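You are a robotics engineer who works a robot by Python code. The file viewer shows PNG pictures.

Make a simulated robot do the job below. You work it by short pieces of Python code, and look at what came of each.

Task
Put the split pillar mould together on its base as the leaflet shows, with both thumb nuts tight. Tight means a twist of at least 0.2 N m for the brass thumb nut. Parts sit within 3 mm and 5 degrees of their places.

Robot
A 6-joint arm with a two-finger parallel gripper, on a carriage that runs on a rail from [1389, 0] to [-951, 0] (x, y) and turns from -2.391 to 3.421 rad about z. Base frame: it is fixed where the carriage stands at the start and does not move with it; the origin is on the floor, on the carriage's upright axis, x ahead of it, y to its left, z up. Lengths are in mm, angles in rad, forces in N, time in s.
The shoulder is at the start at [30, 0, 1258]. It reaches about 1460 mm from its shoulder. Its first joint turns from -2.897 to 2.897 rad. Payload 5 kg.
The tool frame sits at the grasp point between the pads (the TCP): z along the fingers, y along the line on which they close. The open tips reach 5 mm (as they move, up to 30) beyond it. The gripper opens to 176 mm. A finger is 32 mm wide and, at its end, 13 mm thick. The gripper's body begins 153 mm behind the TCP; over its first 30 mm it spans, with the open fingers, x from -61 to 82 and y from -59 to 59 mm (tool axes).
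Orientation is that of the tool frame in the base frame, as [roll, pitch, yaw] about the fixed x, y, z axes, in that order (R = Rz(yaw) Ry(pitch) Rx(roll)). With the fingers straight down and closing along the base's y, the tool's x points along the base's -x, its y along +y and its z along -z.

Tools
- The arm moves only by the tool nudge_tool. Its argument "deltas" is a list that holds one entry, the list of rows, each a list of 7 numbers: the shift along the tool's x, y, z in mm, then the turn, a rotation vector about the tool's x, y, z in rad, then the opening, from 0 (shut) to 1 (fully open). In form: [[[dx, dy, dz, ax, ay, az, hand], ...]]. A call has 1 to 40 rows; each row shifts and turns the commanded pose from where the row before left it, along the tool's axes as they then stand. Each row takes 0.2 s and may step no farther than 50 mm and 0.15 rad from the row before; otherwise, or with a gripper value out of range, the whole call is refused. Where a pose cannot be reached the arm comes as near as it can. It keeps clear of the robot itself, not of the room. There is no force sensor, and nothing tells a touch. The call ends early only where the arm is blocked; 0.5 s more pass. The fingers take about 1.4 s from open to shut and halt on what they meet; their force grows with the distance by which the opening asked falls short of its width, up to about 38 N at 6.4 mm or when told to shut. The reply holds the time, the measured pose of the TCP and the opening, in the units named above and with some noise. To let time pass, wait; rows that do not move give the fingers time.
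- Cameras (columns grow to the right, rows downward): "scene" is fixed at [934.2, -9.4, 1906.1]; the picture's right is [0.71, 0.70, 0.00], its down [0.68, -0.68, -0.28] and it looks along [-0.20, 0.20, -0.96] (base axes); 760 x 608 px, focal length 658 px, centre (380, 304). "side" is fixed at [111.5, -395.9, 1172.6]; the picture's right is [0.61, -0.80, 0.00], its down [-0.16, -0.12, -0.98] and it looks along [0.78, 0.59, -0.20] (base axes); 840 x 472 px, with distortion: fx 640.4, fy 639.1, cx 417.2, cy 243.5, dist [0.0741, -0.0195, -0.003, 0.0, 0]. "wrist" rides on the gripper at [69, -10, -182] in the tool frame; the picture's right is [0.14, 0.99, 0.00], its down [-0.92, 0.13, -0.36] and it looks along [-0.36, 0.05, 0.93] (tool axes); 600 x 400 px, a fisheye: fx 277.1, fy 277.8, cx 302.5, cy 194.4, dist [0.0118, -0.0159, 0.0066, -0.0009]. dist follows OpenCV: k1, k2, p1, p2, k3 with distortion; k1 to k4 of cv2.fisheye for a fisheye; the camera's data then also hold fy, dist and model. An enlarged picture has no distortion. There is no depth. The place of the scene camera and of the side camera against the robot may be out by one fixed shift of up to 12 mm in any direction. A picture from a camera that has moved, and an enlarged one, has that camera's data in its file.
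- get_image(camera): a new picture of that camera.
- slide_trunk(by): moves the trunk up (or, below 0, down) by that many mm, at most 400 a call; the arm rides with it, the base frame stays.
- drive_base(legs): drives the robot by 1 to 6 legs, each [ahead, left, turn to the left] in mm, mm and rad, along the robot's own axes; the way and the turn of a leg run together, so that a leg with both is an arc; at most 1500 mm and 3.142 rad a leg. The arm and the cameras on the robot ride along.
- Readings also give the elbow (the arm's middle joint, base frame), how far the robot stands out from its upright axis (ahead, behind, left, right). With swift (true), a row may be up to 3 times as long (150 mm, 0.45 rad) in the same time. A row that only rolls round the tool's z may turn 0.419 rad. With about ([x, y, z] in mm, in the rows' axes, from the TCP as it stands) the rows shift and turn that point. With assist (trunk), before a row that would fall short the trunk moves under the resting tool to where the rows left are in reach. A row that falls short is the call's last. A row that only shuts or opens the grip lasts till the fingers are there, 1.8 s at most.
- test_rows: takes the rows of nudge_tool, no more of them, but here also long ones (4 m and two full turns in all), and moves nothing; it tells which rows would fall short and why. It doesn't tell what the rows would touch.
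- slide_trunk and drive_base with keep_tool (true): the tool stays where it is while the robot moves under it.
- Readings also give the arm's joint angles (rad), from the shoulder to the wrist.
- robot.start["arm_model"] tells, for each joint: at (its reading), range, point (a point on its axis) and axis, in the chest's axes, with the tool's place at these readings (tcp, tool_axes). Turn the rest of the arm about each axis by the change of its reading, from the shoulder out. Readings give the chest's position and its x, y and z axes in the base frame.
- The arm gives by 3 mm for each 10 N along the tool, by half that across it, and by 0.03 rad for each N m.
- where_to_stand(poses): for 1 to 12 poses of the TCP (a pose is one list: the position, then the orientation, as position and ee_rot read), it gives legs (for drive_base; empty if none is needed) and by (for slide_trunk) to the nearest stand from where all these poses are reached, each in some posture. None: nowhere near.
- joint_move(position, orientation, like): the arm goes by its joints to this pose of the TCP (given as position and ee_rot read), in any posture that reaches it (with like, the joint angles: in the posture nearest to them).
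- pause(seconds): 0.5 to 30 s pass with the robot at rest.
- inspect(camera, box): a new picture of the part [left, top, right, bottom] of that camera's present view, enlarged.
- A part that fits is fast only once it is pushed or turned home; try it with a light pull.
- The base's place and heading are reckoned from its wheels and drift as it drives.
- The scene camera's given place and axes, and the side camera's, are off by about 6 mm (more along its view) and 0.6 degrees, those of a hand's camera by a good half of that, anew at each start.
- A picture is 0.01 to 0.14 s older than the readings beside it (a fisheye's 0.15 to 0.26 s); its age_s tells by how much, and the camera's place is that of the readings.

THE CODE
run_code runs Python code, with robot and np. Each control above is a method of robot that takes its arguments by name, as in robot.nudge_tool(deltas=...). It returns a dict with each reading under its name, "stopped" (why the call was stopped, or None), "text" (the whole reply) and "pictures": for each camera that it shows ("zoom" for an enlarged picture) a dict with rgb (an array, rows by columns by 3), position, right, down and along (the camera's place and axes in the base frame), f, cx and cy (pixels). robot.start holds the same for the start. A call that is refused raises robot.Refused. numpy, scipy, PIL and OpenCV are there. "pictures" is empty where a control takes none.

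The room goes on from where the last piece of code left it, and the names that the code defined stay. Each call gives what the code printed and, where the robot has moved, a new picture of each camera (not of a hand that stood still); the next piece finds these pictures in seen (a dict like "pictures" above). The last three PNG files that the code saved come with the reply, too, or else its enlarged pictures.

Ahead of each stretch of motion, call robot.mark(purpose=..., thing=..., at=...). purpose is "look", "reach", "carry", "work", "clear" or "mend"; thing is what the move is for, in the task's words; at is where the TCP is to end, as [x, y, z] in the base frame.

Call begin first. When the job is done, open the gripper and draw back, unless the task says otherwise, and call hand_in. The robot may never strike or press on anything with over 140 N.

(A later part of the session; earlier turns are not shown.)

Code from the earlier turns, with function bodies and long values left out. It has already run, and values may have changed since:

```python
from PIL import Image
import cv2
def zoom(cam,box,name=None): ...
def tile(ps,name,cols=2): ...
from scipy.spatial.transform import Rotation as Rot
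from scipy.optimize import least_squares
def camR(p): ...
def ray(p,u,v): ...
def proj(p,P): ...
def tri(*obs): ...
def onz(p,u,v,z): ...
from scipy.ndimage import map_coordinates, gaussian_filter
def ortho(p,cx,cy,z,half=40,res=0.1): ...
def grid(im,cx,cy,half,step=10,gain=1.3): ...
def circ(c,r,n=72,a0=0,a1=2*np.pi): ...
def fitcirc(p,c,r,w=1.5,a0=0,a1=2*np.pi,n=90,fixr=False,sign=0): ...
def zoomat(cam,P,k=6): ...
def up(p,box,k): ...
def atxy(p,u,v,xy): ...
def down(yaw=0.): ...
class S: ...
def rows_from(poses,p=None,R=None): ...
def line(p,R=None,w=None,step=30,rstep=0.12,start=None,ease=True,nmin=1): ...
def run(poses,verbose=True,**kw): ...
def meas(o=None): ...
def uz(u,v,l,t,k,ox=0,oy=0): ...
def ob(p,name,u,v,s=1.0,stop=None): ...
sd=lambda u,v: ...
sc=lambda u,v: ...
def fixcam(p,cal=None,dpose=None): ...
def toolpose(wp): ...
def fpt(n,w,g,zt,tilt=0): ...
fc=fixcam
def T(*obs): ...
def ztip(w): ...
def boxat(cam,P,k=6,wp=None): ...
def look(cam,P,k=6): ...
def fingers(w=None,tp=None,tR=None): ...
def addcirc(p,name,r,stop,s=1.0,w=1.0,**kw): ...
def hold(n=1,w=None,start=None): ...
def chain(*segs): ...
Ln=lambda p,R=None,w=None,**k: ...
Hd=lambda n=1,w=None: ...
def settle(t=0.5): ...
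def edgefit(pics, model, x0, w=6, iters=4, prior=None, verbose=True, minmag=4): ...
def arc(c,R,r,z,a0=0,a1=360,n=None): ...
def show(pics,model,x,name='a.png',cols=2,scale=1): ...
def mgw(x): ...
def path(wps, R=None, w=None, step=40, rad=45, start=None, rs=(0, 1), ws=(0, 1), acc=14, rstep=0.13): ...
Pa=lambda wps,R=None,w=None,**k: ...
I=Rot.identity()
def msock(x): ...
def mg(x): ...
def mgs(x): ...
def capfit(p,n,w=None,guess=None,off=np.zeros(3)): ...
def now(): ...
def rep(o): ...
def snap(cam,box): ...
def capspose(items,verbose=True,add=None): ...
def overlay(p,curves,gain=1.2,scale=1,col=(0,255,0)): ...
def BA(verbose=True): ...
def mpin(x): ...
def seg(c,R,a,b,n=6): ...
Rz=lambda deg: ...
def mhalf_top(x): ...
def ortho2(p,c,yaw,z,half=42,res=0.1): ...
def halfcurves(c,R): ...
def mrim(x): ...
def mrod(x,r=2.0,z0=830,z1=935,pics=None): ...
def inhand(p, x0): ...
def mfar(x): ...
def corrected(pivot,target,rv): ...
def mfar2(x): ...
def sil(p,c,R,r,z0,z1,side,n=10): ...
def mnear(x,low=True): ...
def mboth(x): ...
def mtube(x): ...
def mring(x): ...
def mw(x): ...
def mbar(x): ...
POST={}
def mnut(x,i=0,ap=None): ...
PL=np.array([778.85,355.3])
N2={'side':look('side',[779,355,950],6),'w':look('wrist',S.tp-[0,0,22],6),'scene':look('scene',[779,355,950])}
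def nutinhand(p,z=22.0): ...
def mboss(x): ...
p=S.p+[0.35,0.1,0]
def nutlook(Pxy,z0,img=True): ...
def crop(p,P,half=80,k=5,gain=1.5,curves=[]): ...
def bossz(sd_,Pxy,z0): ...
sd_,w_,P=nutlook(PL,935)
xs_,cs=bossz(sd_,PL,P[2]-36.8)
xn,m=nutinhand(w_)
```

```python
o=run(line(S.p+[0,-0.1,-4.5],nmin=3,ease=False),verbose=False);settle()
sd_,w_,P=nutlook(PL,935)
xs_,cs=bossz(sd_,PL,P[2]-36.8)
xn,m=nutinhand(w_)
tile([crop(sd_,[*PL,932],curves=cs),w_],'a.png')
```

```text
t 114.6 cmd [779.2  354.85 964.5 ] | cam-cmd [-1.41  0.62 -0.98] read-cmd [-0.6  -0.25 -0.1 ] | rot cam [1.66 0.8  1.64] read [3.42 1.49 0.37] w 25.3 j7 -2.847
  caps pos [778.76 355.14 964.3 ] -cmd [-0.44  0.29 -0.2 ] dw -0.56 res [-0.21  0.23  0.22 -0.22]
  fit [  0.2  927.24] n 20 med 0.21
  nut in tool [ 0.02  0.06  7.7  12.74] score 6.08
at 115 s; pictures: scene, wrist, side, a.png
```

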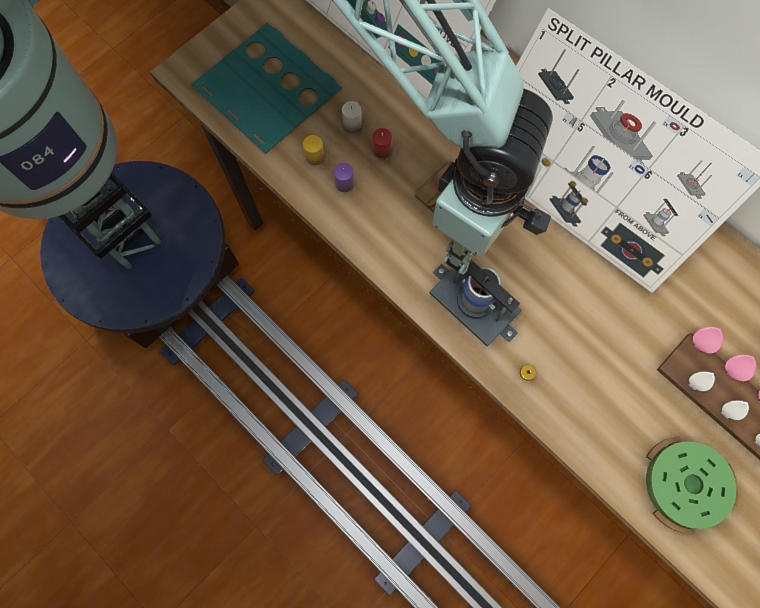

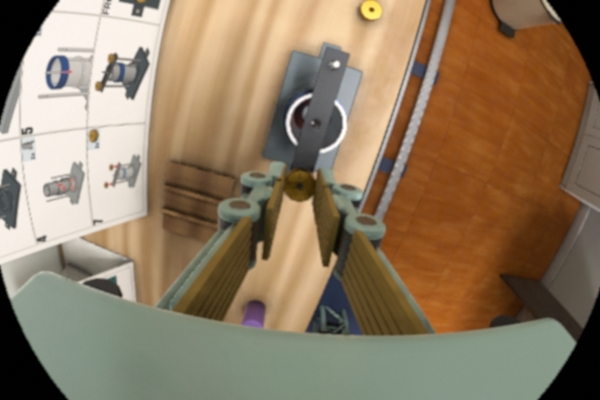

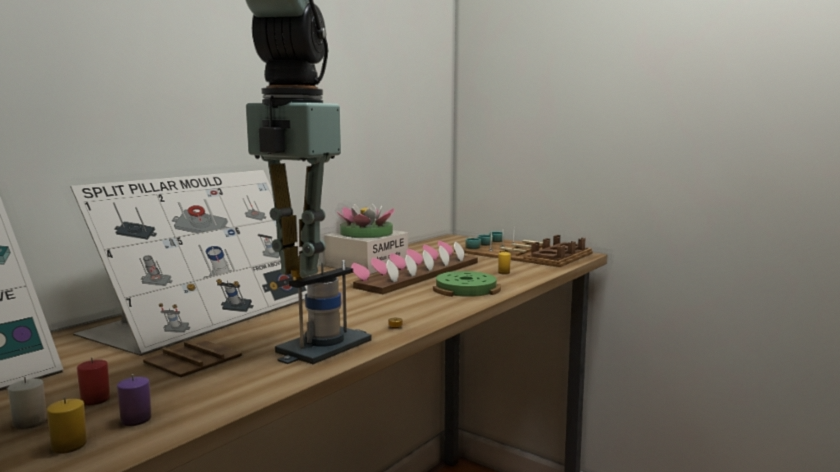

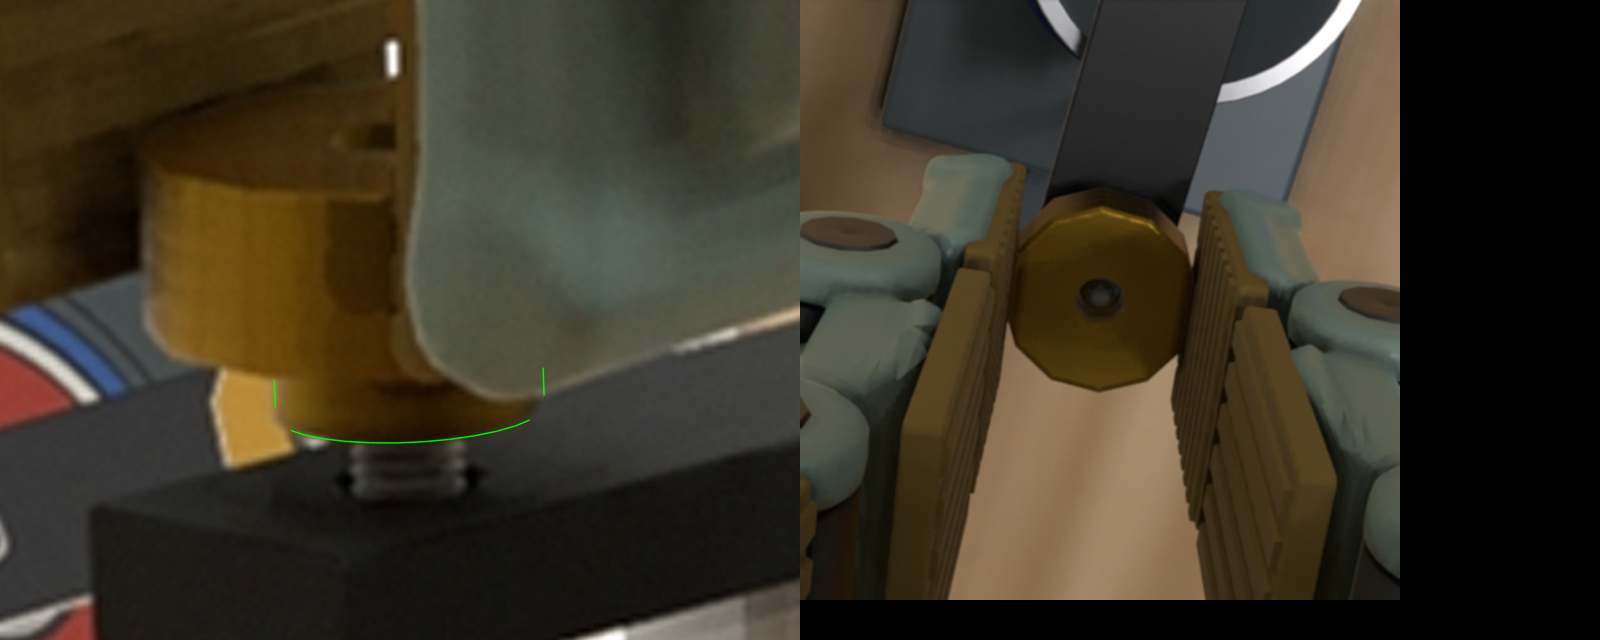

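```python
o=run(line(S.p+[0,0,-3.5],nmin=3,ease=False),verbose=False);settle()
sd_,w_,P=nutlook(PL,935)
xs_,cs=bossz(sd_,PL,P[2]-36.8)
xn,m=nutinhand(w_)
tile([crop(sd_,[*PL,932],gain=2.2),w_],'a.png')
```

```text
t 115.9 cmd [779.2  354.85 961.  ] | cam-cmd [-1.48  0.55  2.56] read-cmd [-0.7  -0.25  3.3 ] | rot cam [2.25 0.1  1.35] read [3.42 1.49 0.37] w 25.3 j7 -2.847
  caps pos [778.56 354.9  964.31] -cmd [-0.64  0.05  3.31] dw -0.6 res [-0.23  0.18  0.21 -0.15]
  fit [  0.22 927.24] n 19 med 0.18
  nut in tool [ 0.01  0.05  7.71 12.74] score 6.28
at 116 s; pictures: scene, wrist, side, a.png
```

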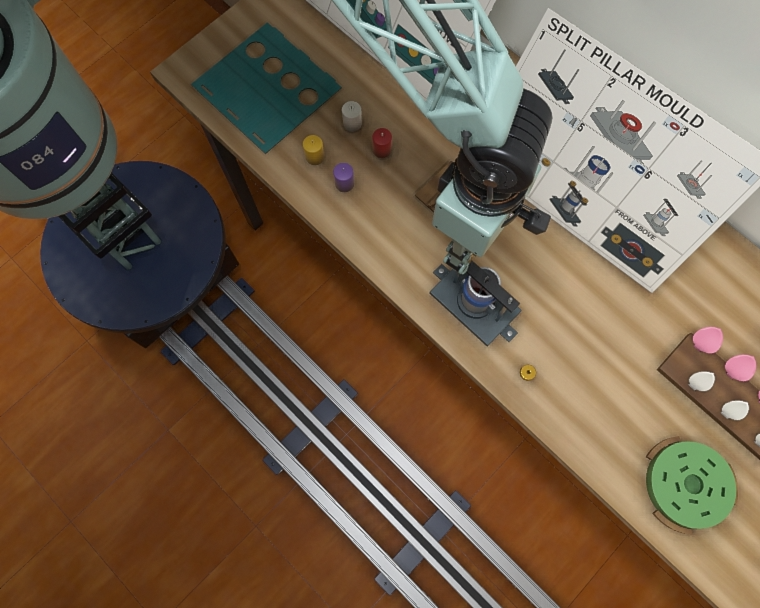

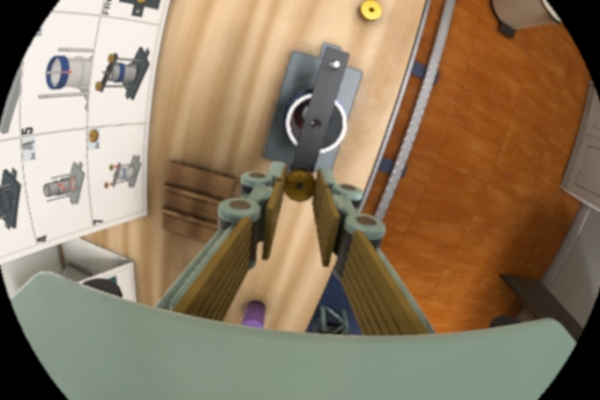

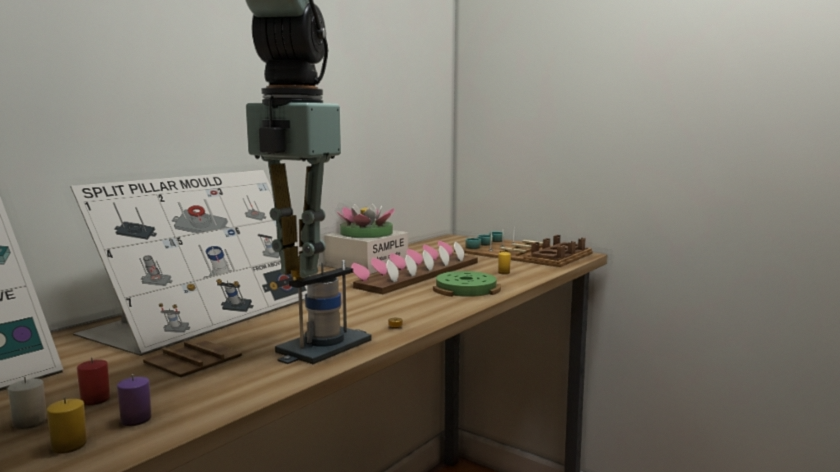

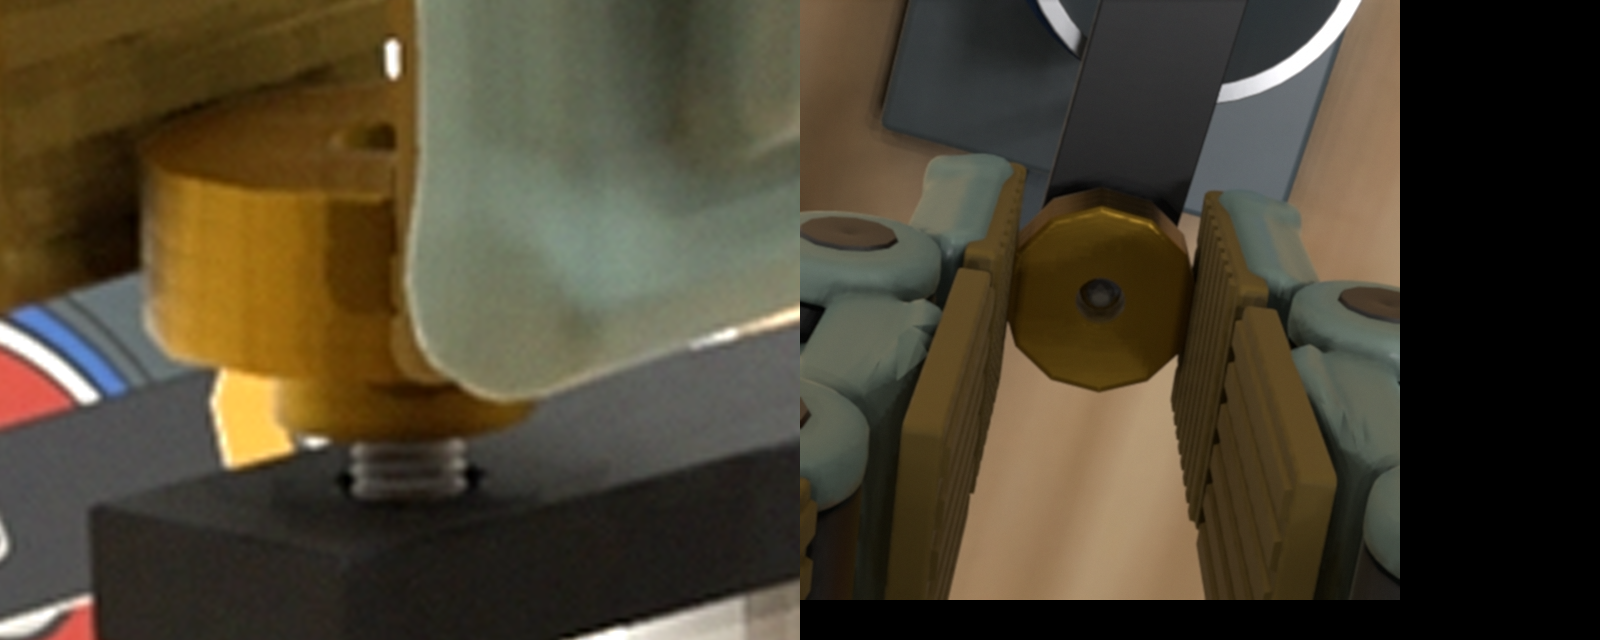

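```python
def roll(ang,start=None,mx=0.41):
    p,R,h=start or (S.p,S.R,S.h);n=int(np.ceil(abs(ang)/mx+1)) if abs(ang)>mx else 1
    wts=np.ones(n)
    if n>2: wts[0]=wts[-1]=0.5
    t=np.cumsum(wts)/wts.sum()
    return [(np.array(p),R*Rot.from_rotvec([0,0,ang*u]),h) for u in t]
Ro=lambda a,**k:(lambda st:roll(a,st,**k))
def rows_from(poses,p=None,R=None):
    p=S.p.copy() if p is None else p;R=S.R if R is None else R;rows=[]
    for q,Q,h in poses:
        r=np.r_[R.inv().apply(q-p),(R.inv()*Q).as_rotvec()];r[np.abs(r)<1e-9]=0
        rows.append([*map(float,r),float(np.clip(h,0,1))]);p=np.array(q,float);R=Q
    return rows
robot.mark(purpose='work',thing='brass thumb nut',at=[778.85,355.3,962.5])
ST=np.radians(330)
o=run(chain(Ln(S.p+[0,0,1.3],nmin=1),Ro(ST)),verbose=False);settle()
sd_,w_,P=nutlook(PL,935)
xs_,cs=bossz(sd_,PL,P[2]-37.0)
xn,m=nutinhand(w_)
tile([crop(sd_,[*PL,932],gain=2.2),w_],'a.png')
```

```text
t 121.0 cmd [779.2  354.85 962.3 ] | cam-cmd [-0.4  -0.01  1.22] read-cmd [ 1.   -0.25  1.5 ] | rot cam [-2.05  8.47 -2.37] read [-1.03  5.54 -2.23] w 25.3 j7 2.92
  caps pos [779.05 355.32 962.95] -cmd [-0.15  0.47  0.65] dw -0.77 res [-0.18  0.43  0.22 -0.42]
  fit [ -0.13 926.33] n 21 med 0.25
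  nut in tool [ 0.09 -0.04  7.31 13.  ] score 5.96
at 121 s; pictures: scene, wrist, side, a.png
```

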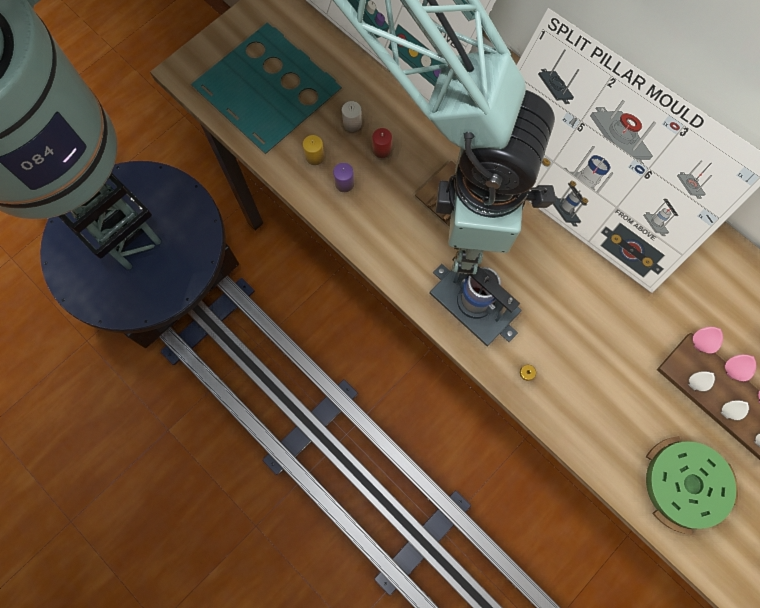

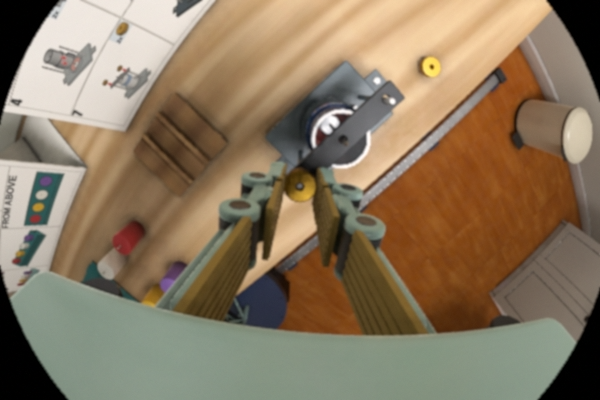

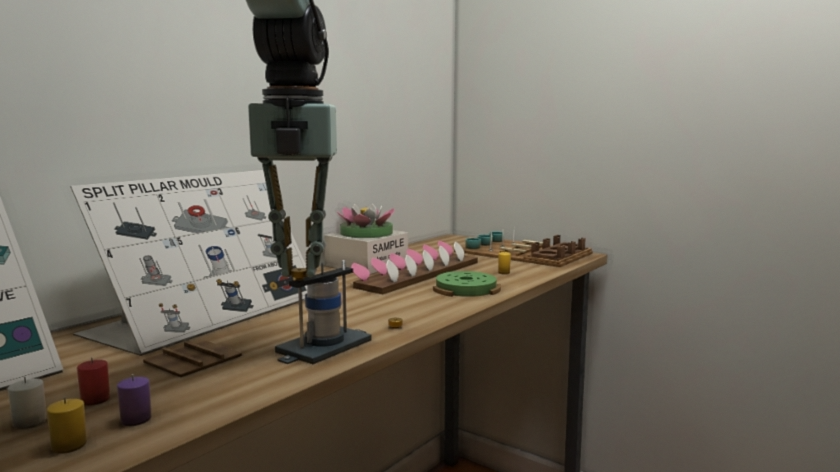

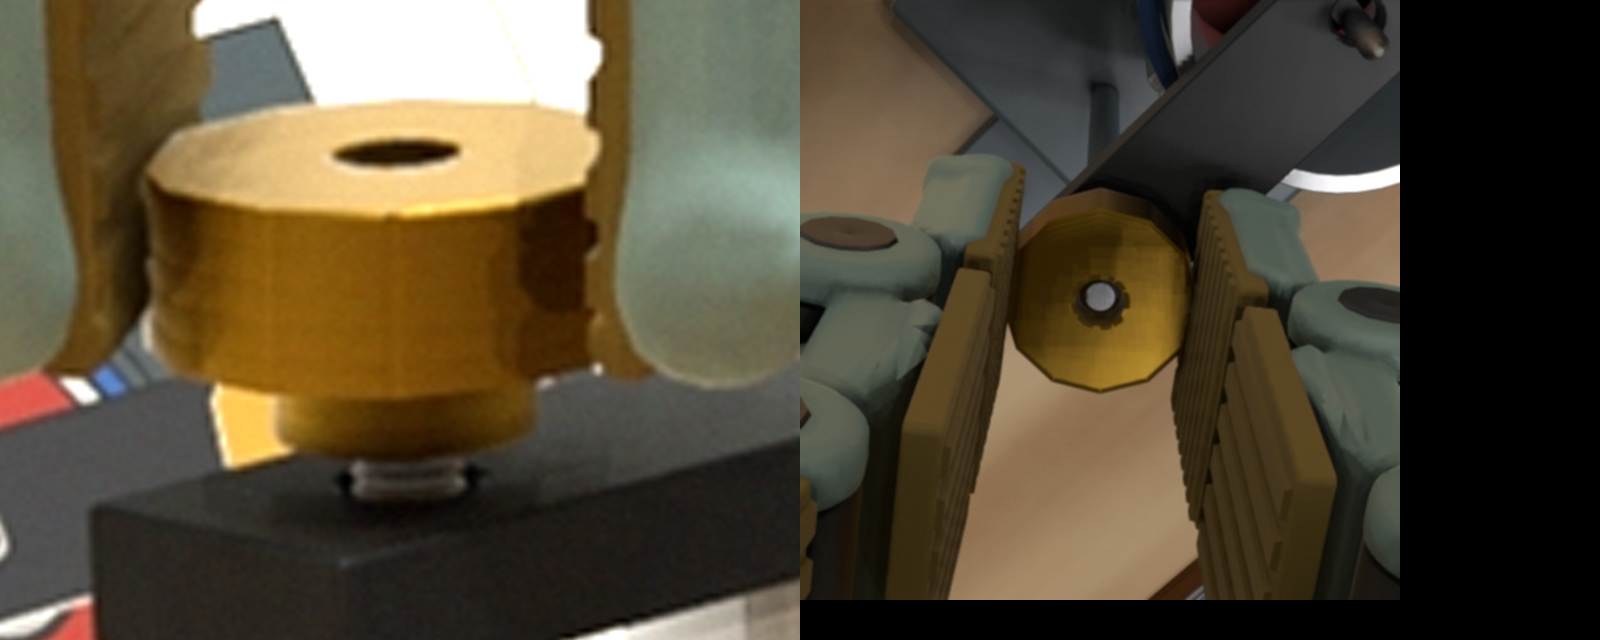

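```python
def stroke(ang=ST,back=ST,dz=-0.92,grip=22.6):
    run(chain(Hd(1,34),Ro(-back)),verbose=False)
    return run(chain(Hd(1,grip),Ln(S.p+[0,0,dz],nmin=1),Ro(ang)),verbose=False)
for i in range(2):
    o=stroke();print(o['stopped'],o['joint angles'],o['width'])
settle()
sd_,w_,P=nutlook(PL,935)
xs_,cs=bossz(sd_,PL,924.5)
xn,m=nutinhand(w_)
tile([crop(sd_,[*PL,932],gain=2.2),w_],'a.png')
```

```text
None [-0.442, 0.853, 0.0, 1.665, 0.002, 0.625, 2.918] 25.3
None [-0.442, 0.857, 0.0, 1.665, 0.002, 0.625, 2.922] 25.3
t 141.5 cmd [779.2  354.85 960.46] | cam-cmd [ 0.13  0.6  -0.37] read-cmd [-0.1  -0.25  0.74] | rot cam [-1.81  4.05 -1.82] read [-1.2   4.13 -2.23] w 25.3 j7 2.92
  caps pos [779.   355.29 960.19] -cmd [-0.2   0.44 -0.27] dw -0.83 res [-0.2   0.24  0.23 -0.26]
  fit [ -0.16 924.35] n 22 med 0.44
  nut in tool [-0.17 -0.12  7.3  12.78] score 4.76
at 141 s; pictures: scene, wrist, side, a.png
```

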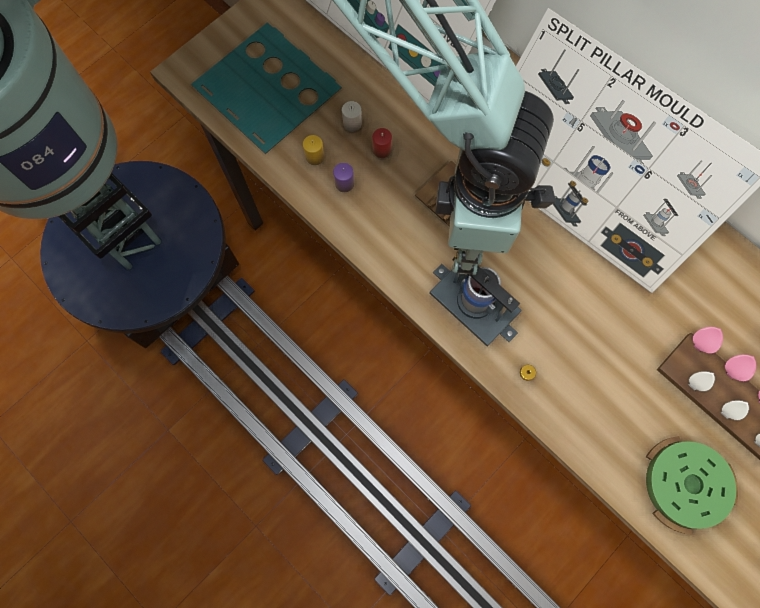

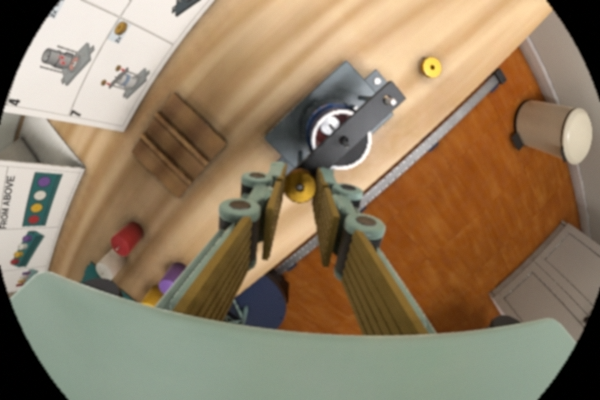

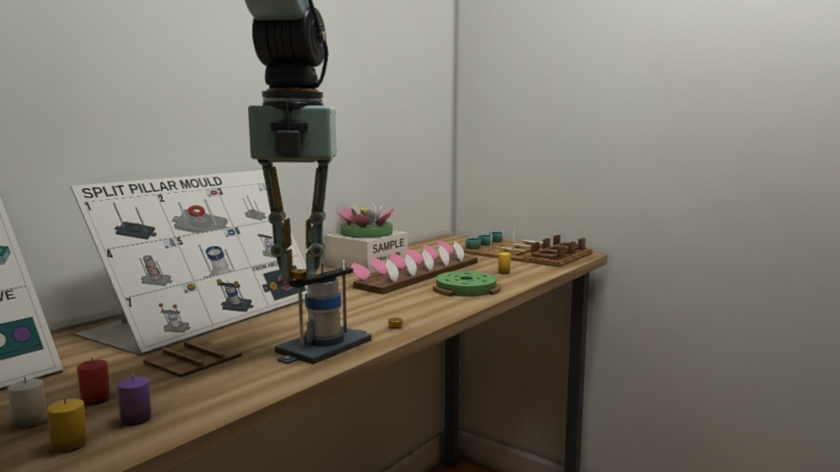

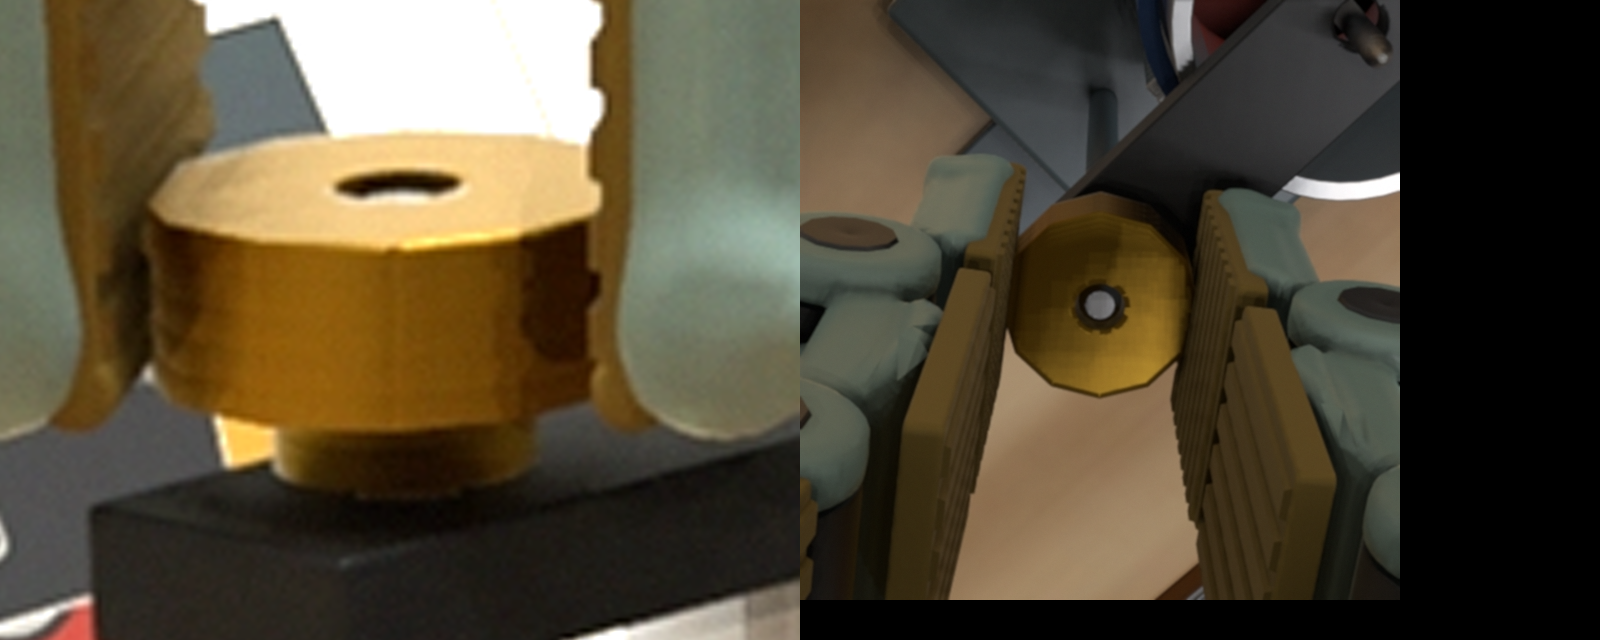

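```python
BAR0=look('side',[860,355,925],6)
def barend(ref,now_,P,half=14):
    u,v=proj(fc(ref),P)[0].astype(int);a=ref['rgb'][v-half:v+half,u-half:u+half].astype(np.float32).mean(2);b=now_['rgb'][v-half:v+half,u-half:u+half].astype(np.float32).mean(2)
    W=np.eye(2,3,dtype=np.float32)
    cv2.findTransformECC(a,b,W,cv2.MOTION_TRANSLATION,(3,100,1e-5),None,3);return W[:,2]/3.4
o=stroke(dz=-0.7);settle()
sd_,w_,P=nutlook(PL,935)
xs_,cs=bossz(sd_,PL,923.6)
xn,m=nutinhand(w_)
print('far end shift (right,down) mm',barend(BAR0,look('side',[860,355,925],6),[893,346,919]))
tile([crop(sd_,[*PL,932],gain=2.2),w_],'a.png')
```

```text
t 151.7 cmd [779.2  354.85 959.76] | cam-cmd [-0.53  0.24 -1.26] read-cmd [0.6  0.95 0.64] | rot cam [-0.17 -0.21  1.54] read [ 0.77 -1.94  2.77] w 26.8 j7 2.92
  caps pos [779.08 355.5  959.48] -cmd [-0.12  0.65 -0.28] dw -1.0 res [-0.24  0.11  0.27 -0.12]
  fit [ -0.18 923.61] n 22 med 0.24
  nut in tool [-0.26 -0.29  6.3  12.83] score 5.09
far end shift (right,down) mm [0.   0.01]
at 152 s; pictures: scene, wrist, side, a.png
```

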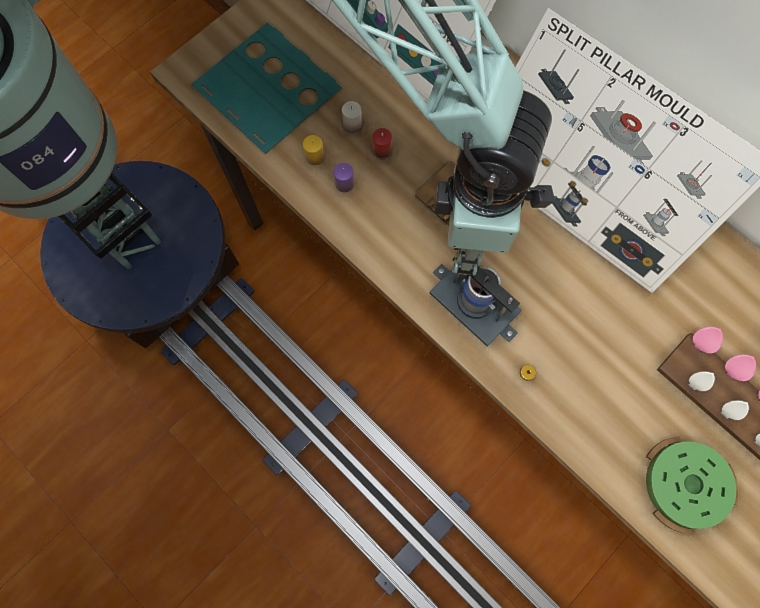

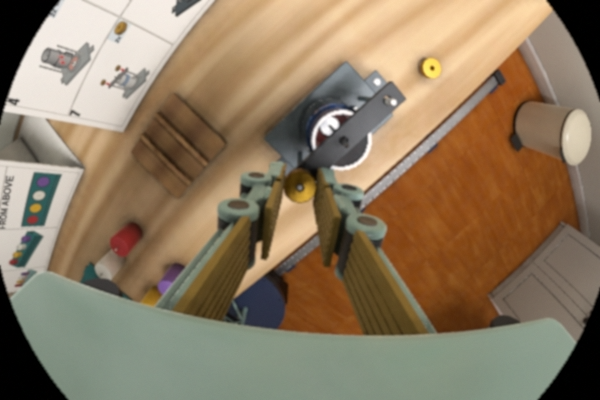

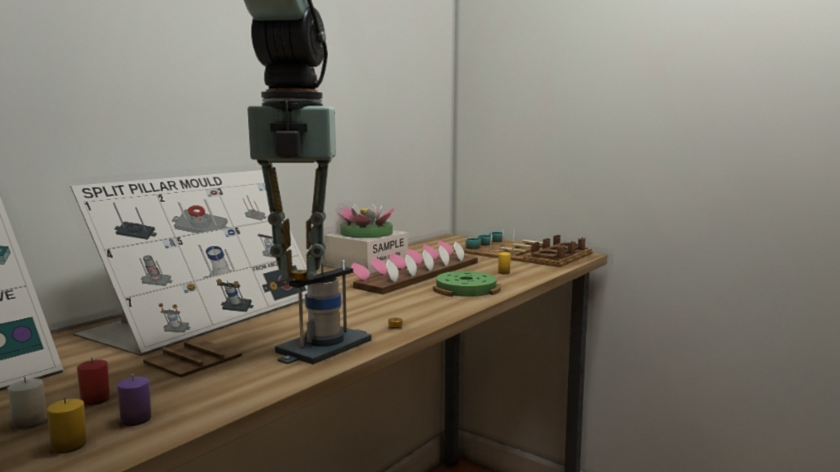

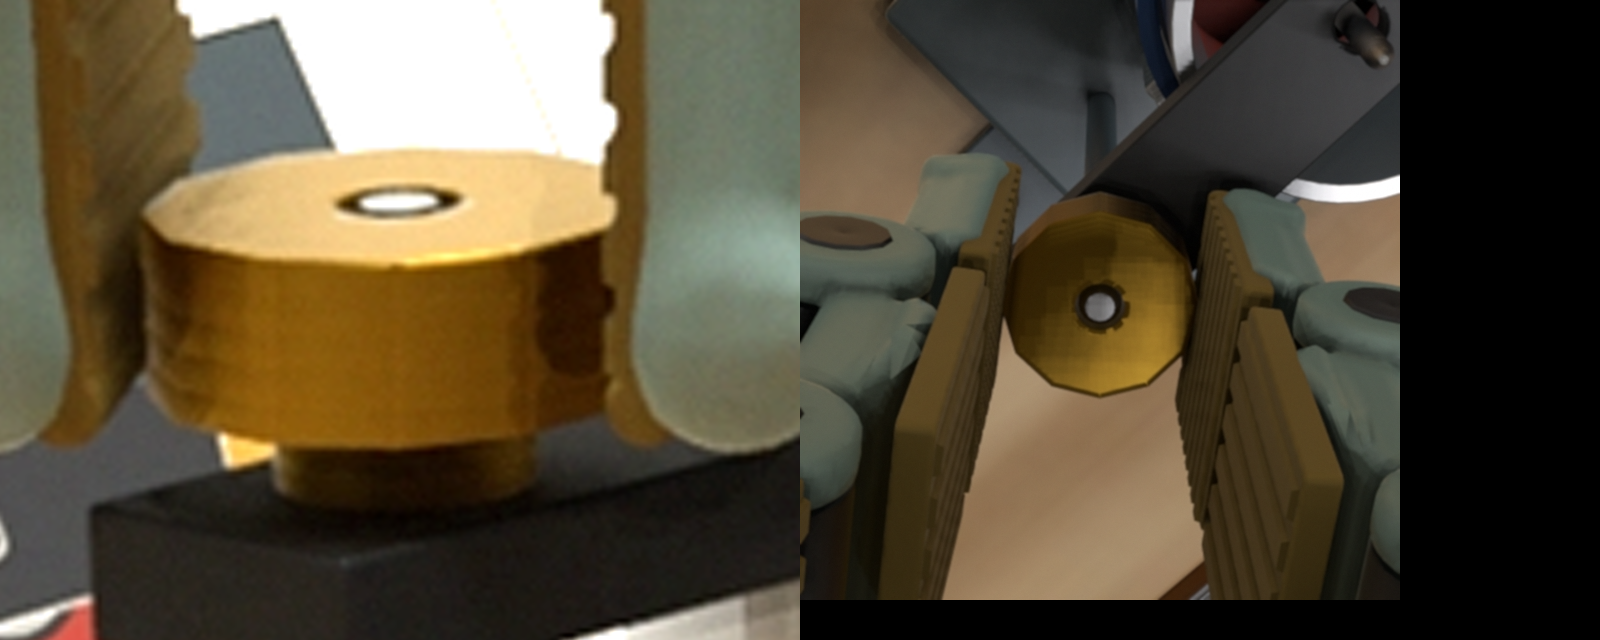

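```python
import glob,os,json
fs=sorted(glob.glob('*.png'),key=os.path.getmtime);print(fs[-32:])
print(S.last['text'])
```

```text
['c.png', 'b.png', 'a.png']
clock: 151.7
position: [779.8, 355.8, 960.4]
ee_rot: [3.141, -0.002, 0.666]
width: 26.8
joint angles: [-0.443, 0.855, 0.0, 1.67, -0.002, 0.616, 2.92]
elbow: [499.2, 224.3, 1650.0]
trunk travel left (down, up): [-225.0, 125.0]
robot x, y, heading: [-1.4, 0.0, 0.002]
stands out: [1619.0, 1181.0, 426.0, 247.0]
chest position: [-0.0, 0.4, 1257.4]
chest axes: [[1.0, 0.0, 0.0], [0.0, 1.0, 0.0], [0.0, 0.0, 1.0]]
at 152 s; pictures: none, as the robot has not moved
```

```python
def wref(n=4):
    ims=[robot.get_image(camera='wrist')['pictures']['wrist'] for _ in range(n)]
    p=dict(ims[0]);p['gray']=np.mean([i['rgb'].astype(np.float32).mean(2) for i in ims],0);p['cam']='wrist';p['tp'],p['tR']=S.p.copy(),S.R
    return p
def wdelta(a,b,verbose=True):
    # pose of the hand in b against its commanded pose, taking a's as exact; returns shift (mm) and rotation (mrad), base axes
    qa=fc(a);norm=lambda g:np.clip(128+(g-cv2.GaussianBlur(g,(0,0),8))/(cv2.GaussianBlur(g,(0,0),8)+10)*300,0,255).astype(np.uint8)
    ga,gb=norm(a['gray']),norm(b['gray'])
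    mask=np.zeros(ga.shape,np.uint8);cv2.circle(mask,(302,194),285,255,-1);mask[255:]=0;mask[145:,200:405]=0;mask[215:,150:450]=0
    pts=cv2.goodFeaturesToTrack(ga,400,0.02,6,mask=mask)[:,0]
    X=[]
    for u,v in pts:
        o,d=ray(qa,u,v)
        if d[2]>-0.05: X.append(o+d*1500);continue
        P=o+d*(798.4-o[2])/d[2]
        if P[1]<265: P=o+d*min(-o[2]/d[2],2000)
        elif P[1]>575: P=o+d*((575-0.56*798.4)-(o[1]-0.56*o[2]))/(d[1]-0.56*d[2])
        elif abs(P[0]-829)<130 and abs(P[1]-355)<70: P=P*np.nan
        X.append(P)
    X=np.array(X);k=np.isfinite(X[:,0]);X,pts=X[k],pts[k]
    g0=proj(fc(b),X).astype(np.float32)
    nb,st,er=cv2.calcOpticalFlowPyrLK(ga,gb,pts[:,None].astype(np.float32),g0[:,None].copy(),winSize=(13,13),maxLevel=1,flags=cv2.OPTFLOW_USE_INITIAL_FLOW,criteria=(3,50,1e-3))
    ui=np.clip(g0.astype(int),0,[599,399]);k=(st[:,0]>0)&(mask[ui[:,1],ui[:,0]]>0);X,nb=X[k],nb[k,0]
    f=lambda x:np.r_[(proj(fixcam(b,None,np.r_[x[:3],x[3:]*1e-3]),X)-nb).ravel(),x[:3]/20]
    s=least_squares(f,np.zeros(6),loss='cauchy',f_scale=0.1)
    if verbose: print('  hand vs ref: shift',s.x[:3],'rot mrad',s.x[3:],'n',len(X),'med',np.median(np.abs(s.fun)).round(3))
    return s.x
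Wa=wref();wdelta(Wa,wref())
o=run(hold(1,34),verbose=False);settle()
Wb=wref();wdelta(Wb,Wa)
xn,m=nutinhand(look('wrist',S.tp-[0,0,22],6))
```

```text
hand vs ref: shift [-0. -0.  0.] rot mrad [ 0.01 -0.02 -0.01] n 122 med 0.006
t 153.1 cmd [779.2  354.85 959.76] | cam-cmd [-0.52  0.23 -1.26] read-cmd [0.7  0.95 0.54] | rot cam [-0.15 -0.19  1.67] read [ 0.77 -1.94  2.77] w 34.1 j7 2.92
  hand vs ref: shift [ 0.03  0.06 -0.  ] rot mrad [-0.2   0.27 -0.78] n 125 med 0.035
  nut in tool [-0.21 -0.22  5.83 12.85] score 5.19
at 153 s; pictures: scene, wrist, side, 409_zoom.png
```

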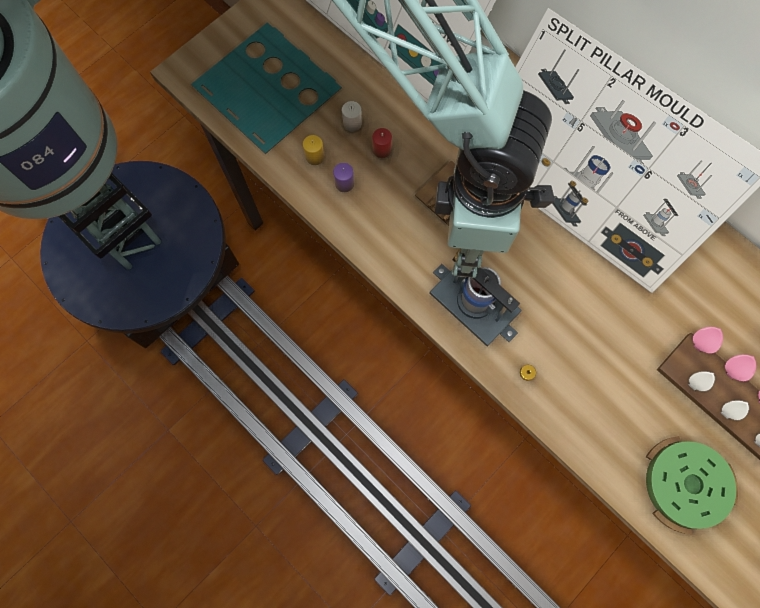

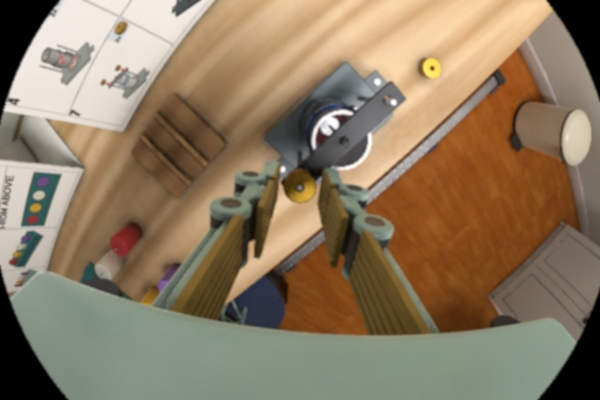

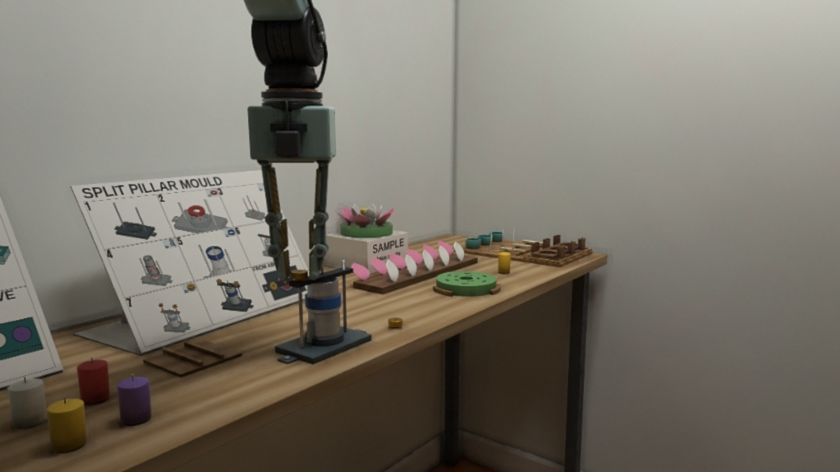

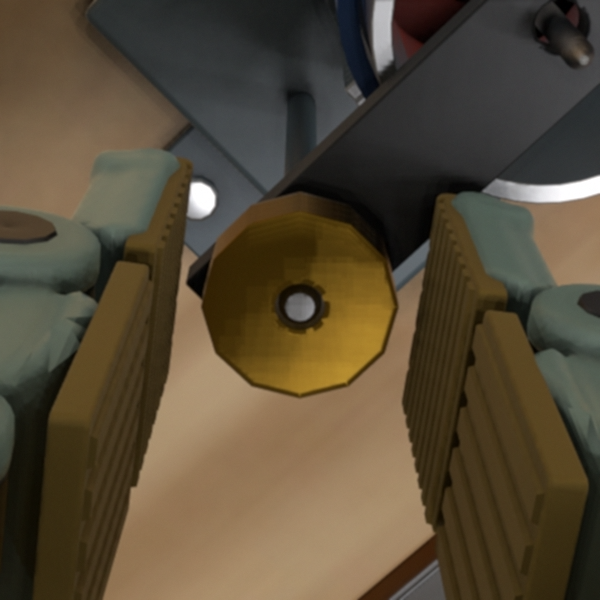

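```python
def twist():
    rp,rR=meas();return 500*((S.cR*S.R.inv()).as_rotvec()[2]+(rR*S.R.inv()).as_rotvec()[2])
def state(Pxy,far):
    w_=look('wrist',S.tp-[0,0,22],6);xn,m=nutinhand(w_)
    print('  twist mrad (+ = hand lags)',round(twist(),1),'far end',barend(BAR0,look('side',far[0],6),far[1]));return w_
FAR=([860,355,925],[893,346,919])
run(chain(Ro(-np.radians(256.3))),verbose=False)
run(chain(Hd(1,23.6),Ln(S.p+[0,0,0.1],nmin=1),Ro(np.radians(90),mx=0.3)),verbose=False);settle()
w_=state(PL,FAR);Image.fromarray(w_['rgb']).save('a.png')
```

```text
t 159.5 cmd [779.2  354.85 959.86] | cam-cmd [-0.05  2.26 -0.48] read-cmd [0.7  0.85 0.44] | rot cam [ 2.7  -2.97  0.6 ] read [ 1.36 -1.58  1.48] w 25.1 j7 0.014
  nut in tool [-0.41 -0.08 22.16 12.84] score 5.31
  twist mrad (+ = hand lags) 1.0 far end [0. 0.]
at 160 s; pictures: scene, wrist, side, a.png
```

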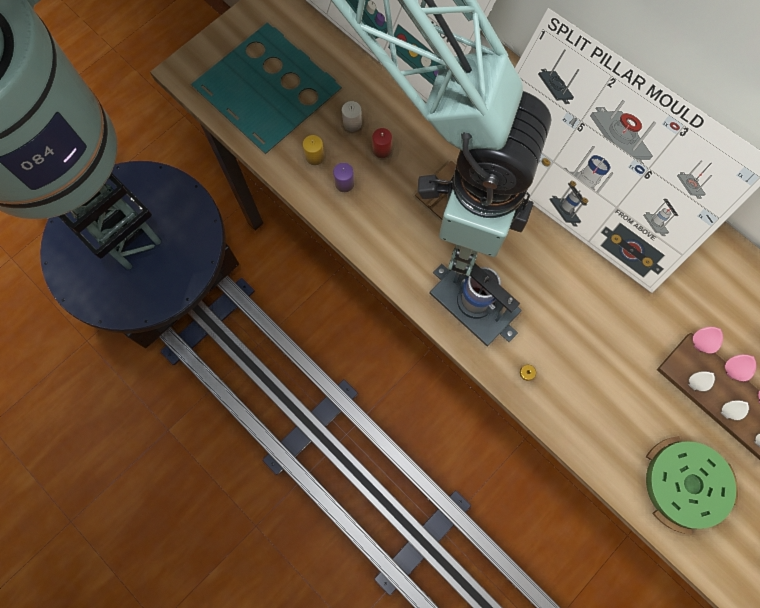

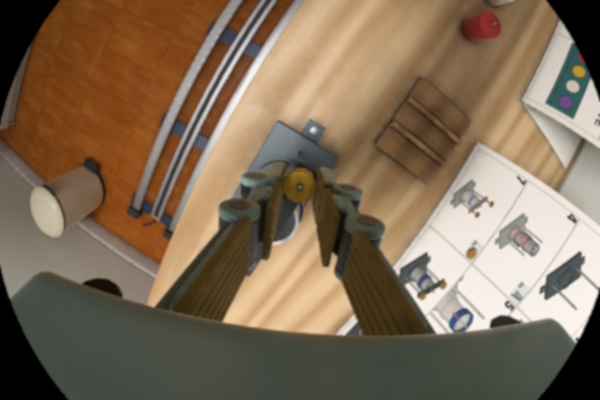

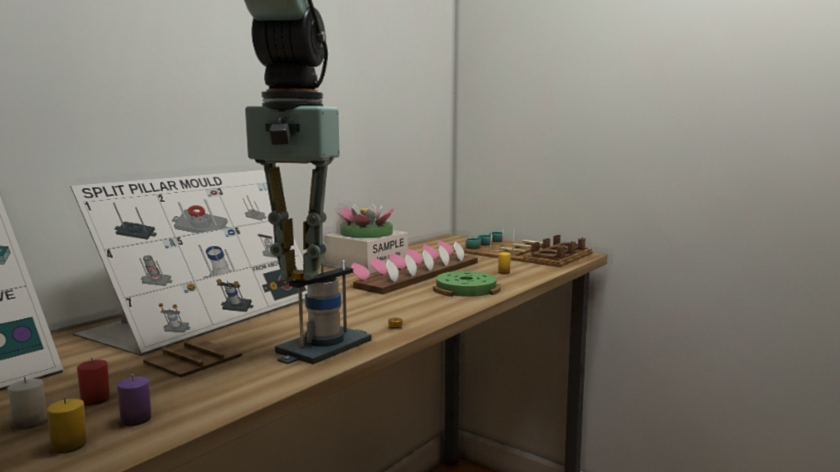

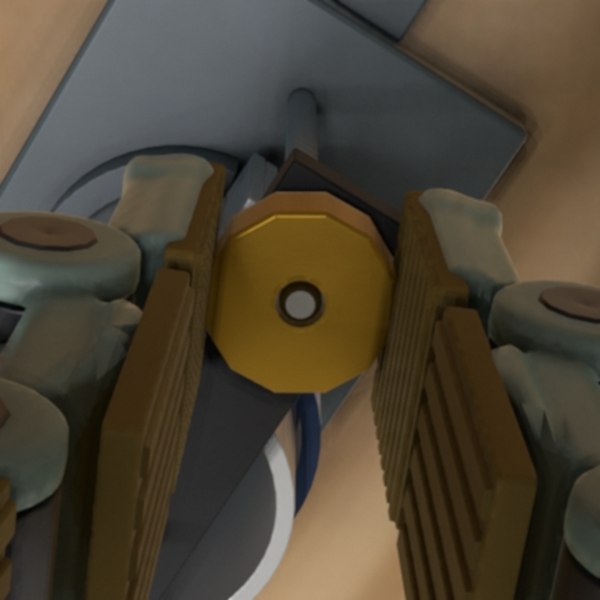

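```python
def stepturn(deg,Pxy,far,mx=0.25):
    o=run(roll(np.radians(deg),mx=mx),verbose=False);settle()
    w_=look('wrist',S.tp-[0,0,22],6);xn,m=nutinhand(w_);tw=twist();fe=barend(BAR0,look('side',far[0],6),far[1]) if far else np.zeros(2)
    print('  twist',round(tw,1),'far end',fe,'width',S.last['width']);return xn[2]%30,tw,fe,w_
tot=1379
for i in range(5):
    a,tw,fe,w_=stepturn(30,PL,FAR);tot+=30;print('total',tot)
    if tw>4.5 or abs(a-22.2)>1.2 or np.abs(fe).max()>0.08 or S.last['width']>25.6: break
Image.fromarray(w_['rgb']).save('a.png')
```

```text
t 161.6 cmd [779.2  354.85 959.86] | cam-cmd [-0.82  2.12 -0.29] read-cmd [0.7  0.85 0.34] | rot cam [ 2.01 -3.7   3.06] read [ 2.48 -1.25  4.89] w 25.1 j7 0.538
  nut in tool [-0.06  0.04 22.47 13.14] score 3.93
  twist 4.0 far end [-0.04 -0.13] width 25.1
total 1409
at 162 s; pictures: scene, wrist, side, a.png
```

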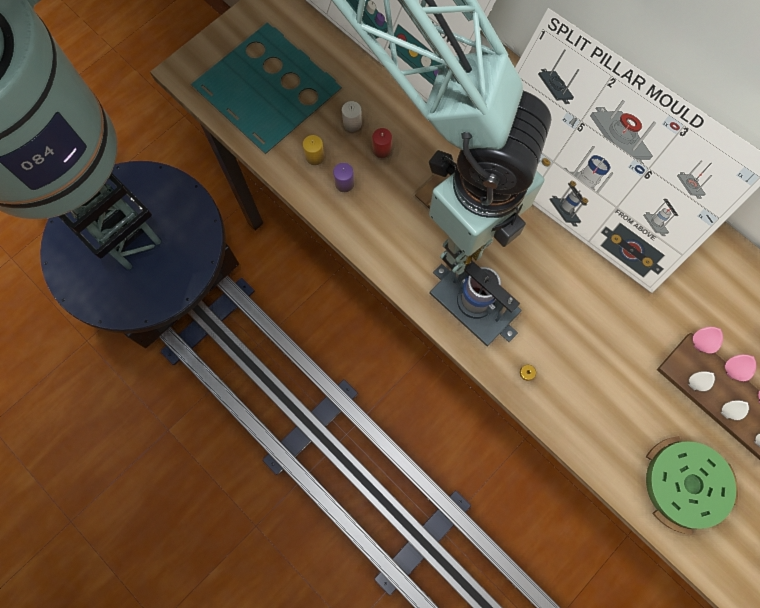

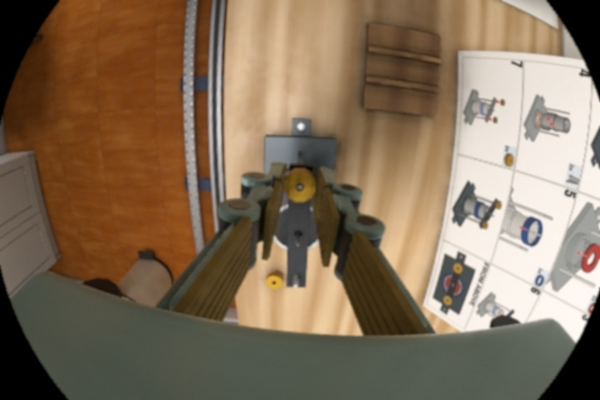

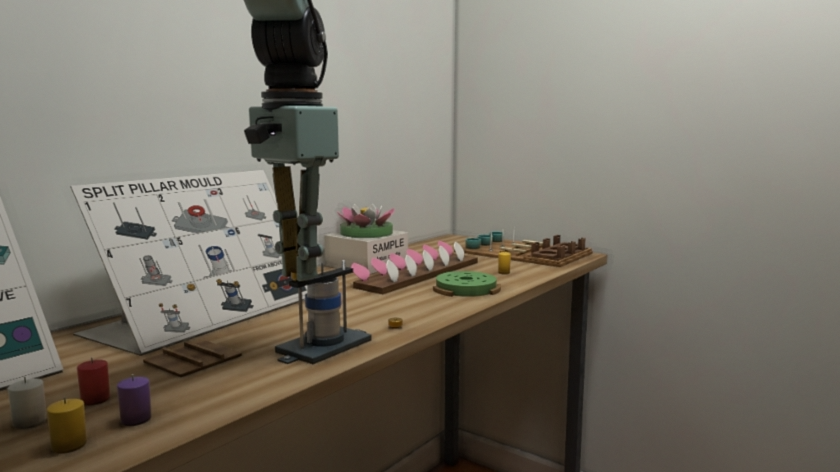

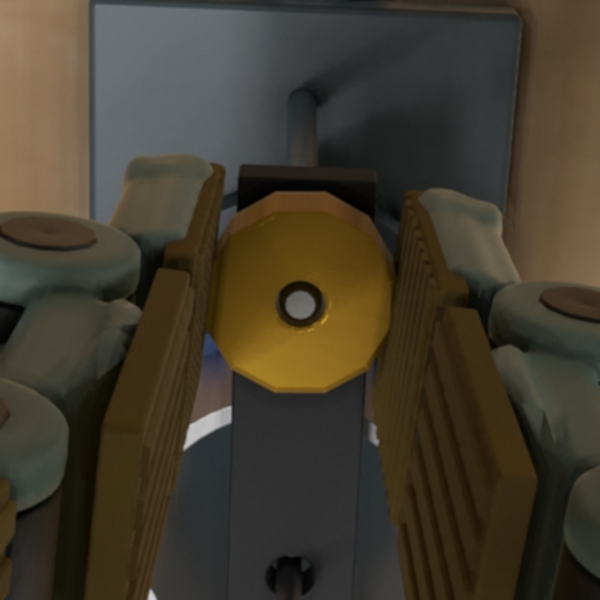

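```python
def scenepts(q,UV):
    K=np.array([[q['f'],0,q['cx']],[0,q['fy'],q['cy']],[0,0,1.]])
    xy=cv2.fisheye.undistortPoints(UV[:,None].astype(float),K,np.array(q['dist'],float))[:,0]
    d=np.c_[xy,np.ones(len(xy))]@camR(q);d/=np.linalg.norm(d,axis=1)[:,None];o=q['position']
    dz=np.minimum(d[:,2],-0.05);t=(798.4-o[2])/dz;P=o+d*t[:,None]
    t=np.where(P[:,1]<265,np.minimum(-o[2]/dz,2000),t)
    t=np.where(P[:,1]>575,((575-0.56*798.4)-(o[1]-0.56*o[2]))/(d[:,1]-0.56*d[:,2]+1e-9),t)
    P=o+d*t[:,None];return P,(np.abs(P[:,0]-829)<130)&(np.abs(P[:,1]-355)<70)&(P[:,2]>700)
def wdelta(a,b,verbose=True):
    qa,qb=fc(a),fc(b);norm=lambda g:np.clip(128+(g-cv2.GaussianBlur(g,(0,0),8))/(cv2.GaussianBlur(g,(0,0),8)+10)*300,0,255).astype(np.uint8)
    mask=np.zeros((400,600),np.uint8);cv2.circle(mask,(302,194),280,255,-1);mask[255:]=0;mask[145:,200:405]=0;mask[215:,150:450]=0;mask[:8]=0
    U,V=np.meshgrid(np.arange(600.),np.arange(400.));X,bad=scenepts(qb,np.c_[U.ravel(),V.ravel()])
    uv=np.nan_to_num(proj(qa,X)).astype(np.float32).reshape(400,600,2)
    ga=cv2.remap(a['gray'],uv[...,0],uv[...,1],cv2.INTER_CUBIC);ma=cv2.remap(mask,uv[...,0],uv[...,1],cv2.INTER_NEAREST)
    mk=cv2.erode(np.uint8((ma>0)&(mask>0)&~bad.reshape(400,600))*255,np.ones((7,7),np.uint8))
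    ga,gb=norm(ga),norm(b['gray'])
    pts=cv2.goodFeaturesToTrack(ga,400,0.02,6,mask=mk)
    nb,st,er=cv2.calcOpticalFlowPyrLK(ga,gb,pts,None,winSize=(13,13),maxLevel=1,criteria=(3,50,1e-3))
    k=st[:,0]>0;X=scenepts(qb,pts[k,0])[0];nb=nb[k,0]
    f=lambda x:np.r_[(proj(fixcam(b,None,np.r_[x[:3],x[3:]*1e-3]),X)-nb).ravel(),x[:3]/3]
    s=least_squares(f,np.zeros(6),loss='cauchy',f_scale=0.1)
    if verbose: print('  hand vs ref: shift',s.x[:3],'rot mrad',s.x[3:],'n',len(X),'med',np.median(np.abs(s.fun)).round(3))
    return s.x
W1409=wref()
a,tw,fe,w_=stepturn(12,PL,FAR);tot+=12
W1421=wref();wdelta(W1409,W1421)
```

```text
t 162.9 cmd [779.2  354.85 959.86] | cam-cmd [-0.78 -0.05 -0.54] read-cmd [0.7  0.85 0.44] | rot cam [-2.98 -2.59  0.17] read [ 0.26 -1.13  0.33] w 25.1 j7 0.754
  nut in tool [-0.28 -0.4  -7.69 12.77] score 3.73
  twist 0.3 far end [-0.08 -0.31] width 25.1
  hand vs ref: shift [0.27 0.21 0.2 ] rot mrad [-1.36  1.17 -3.85] n 187 med 0.113
at 163 s; pictures: scene, wrist, side, 431_zoom.png, 432_zoom.png
```

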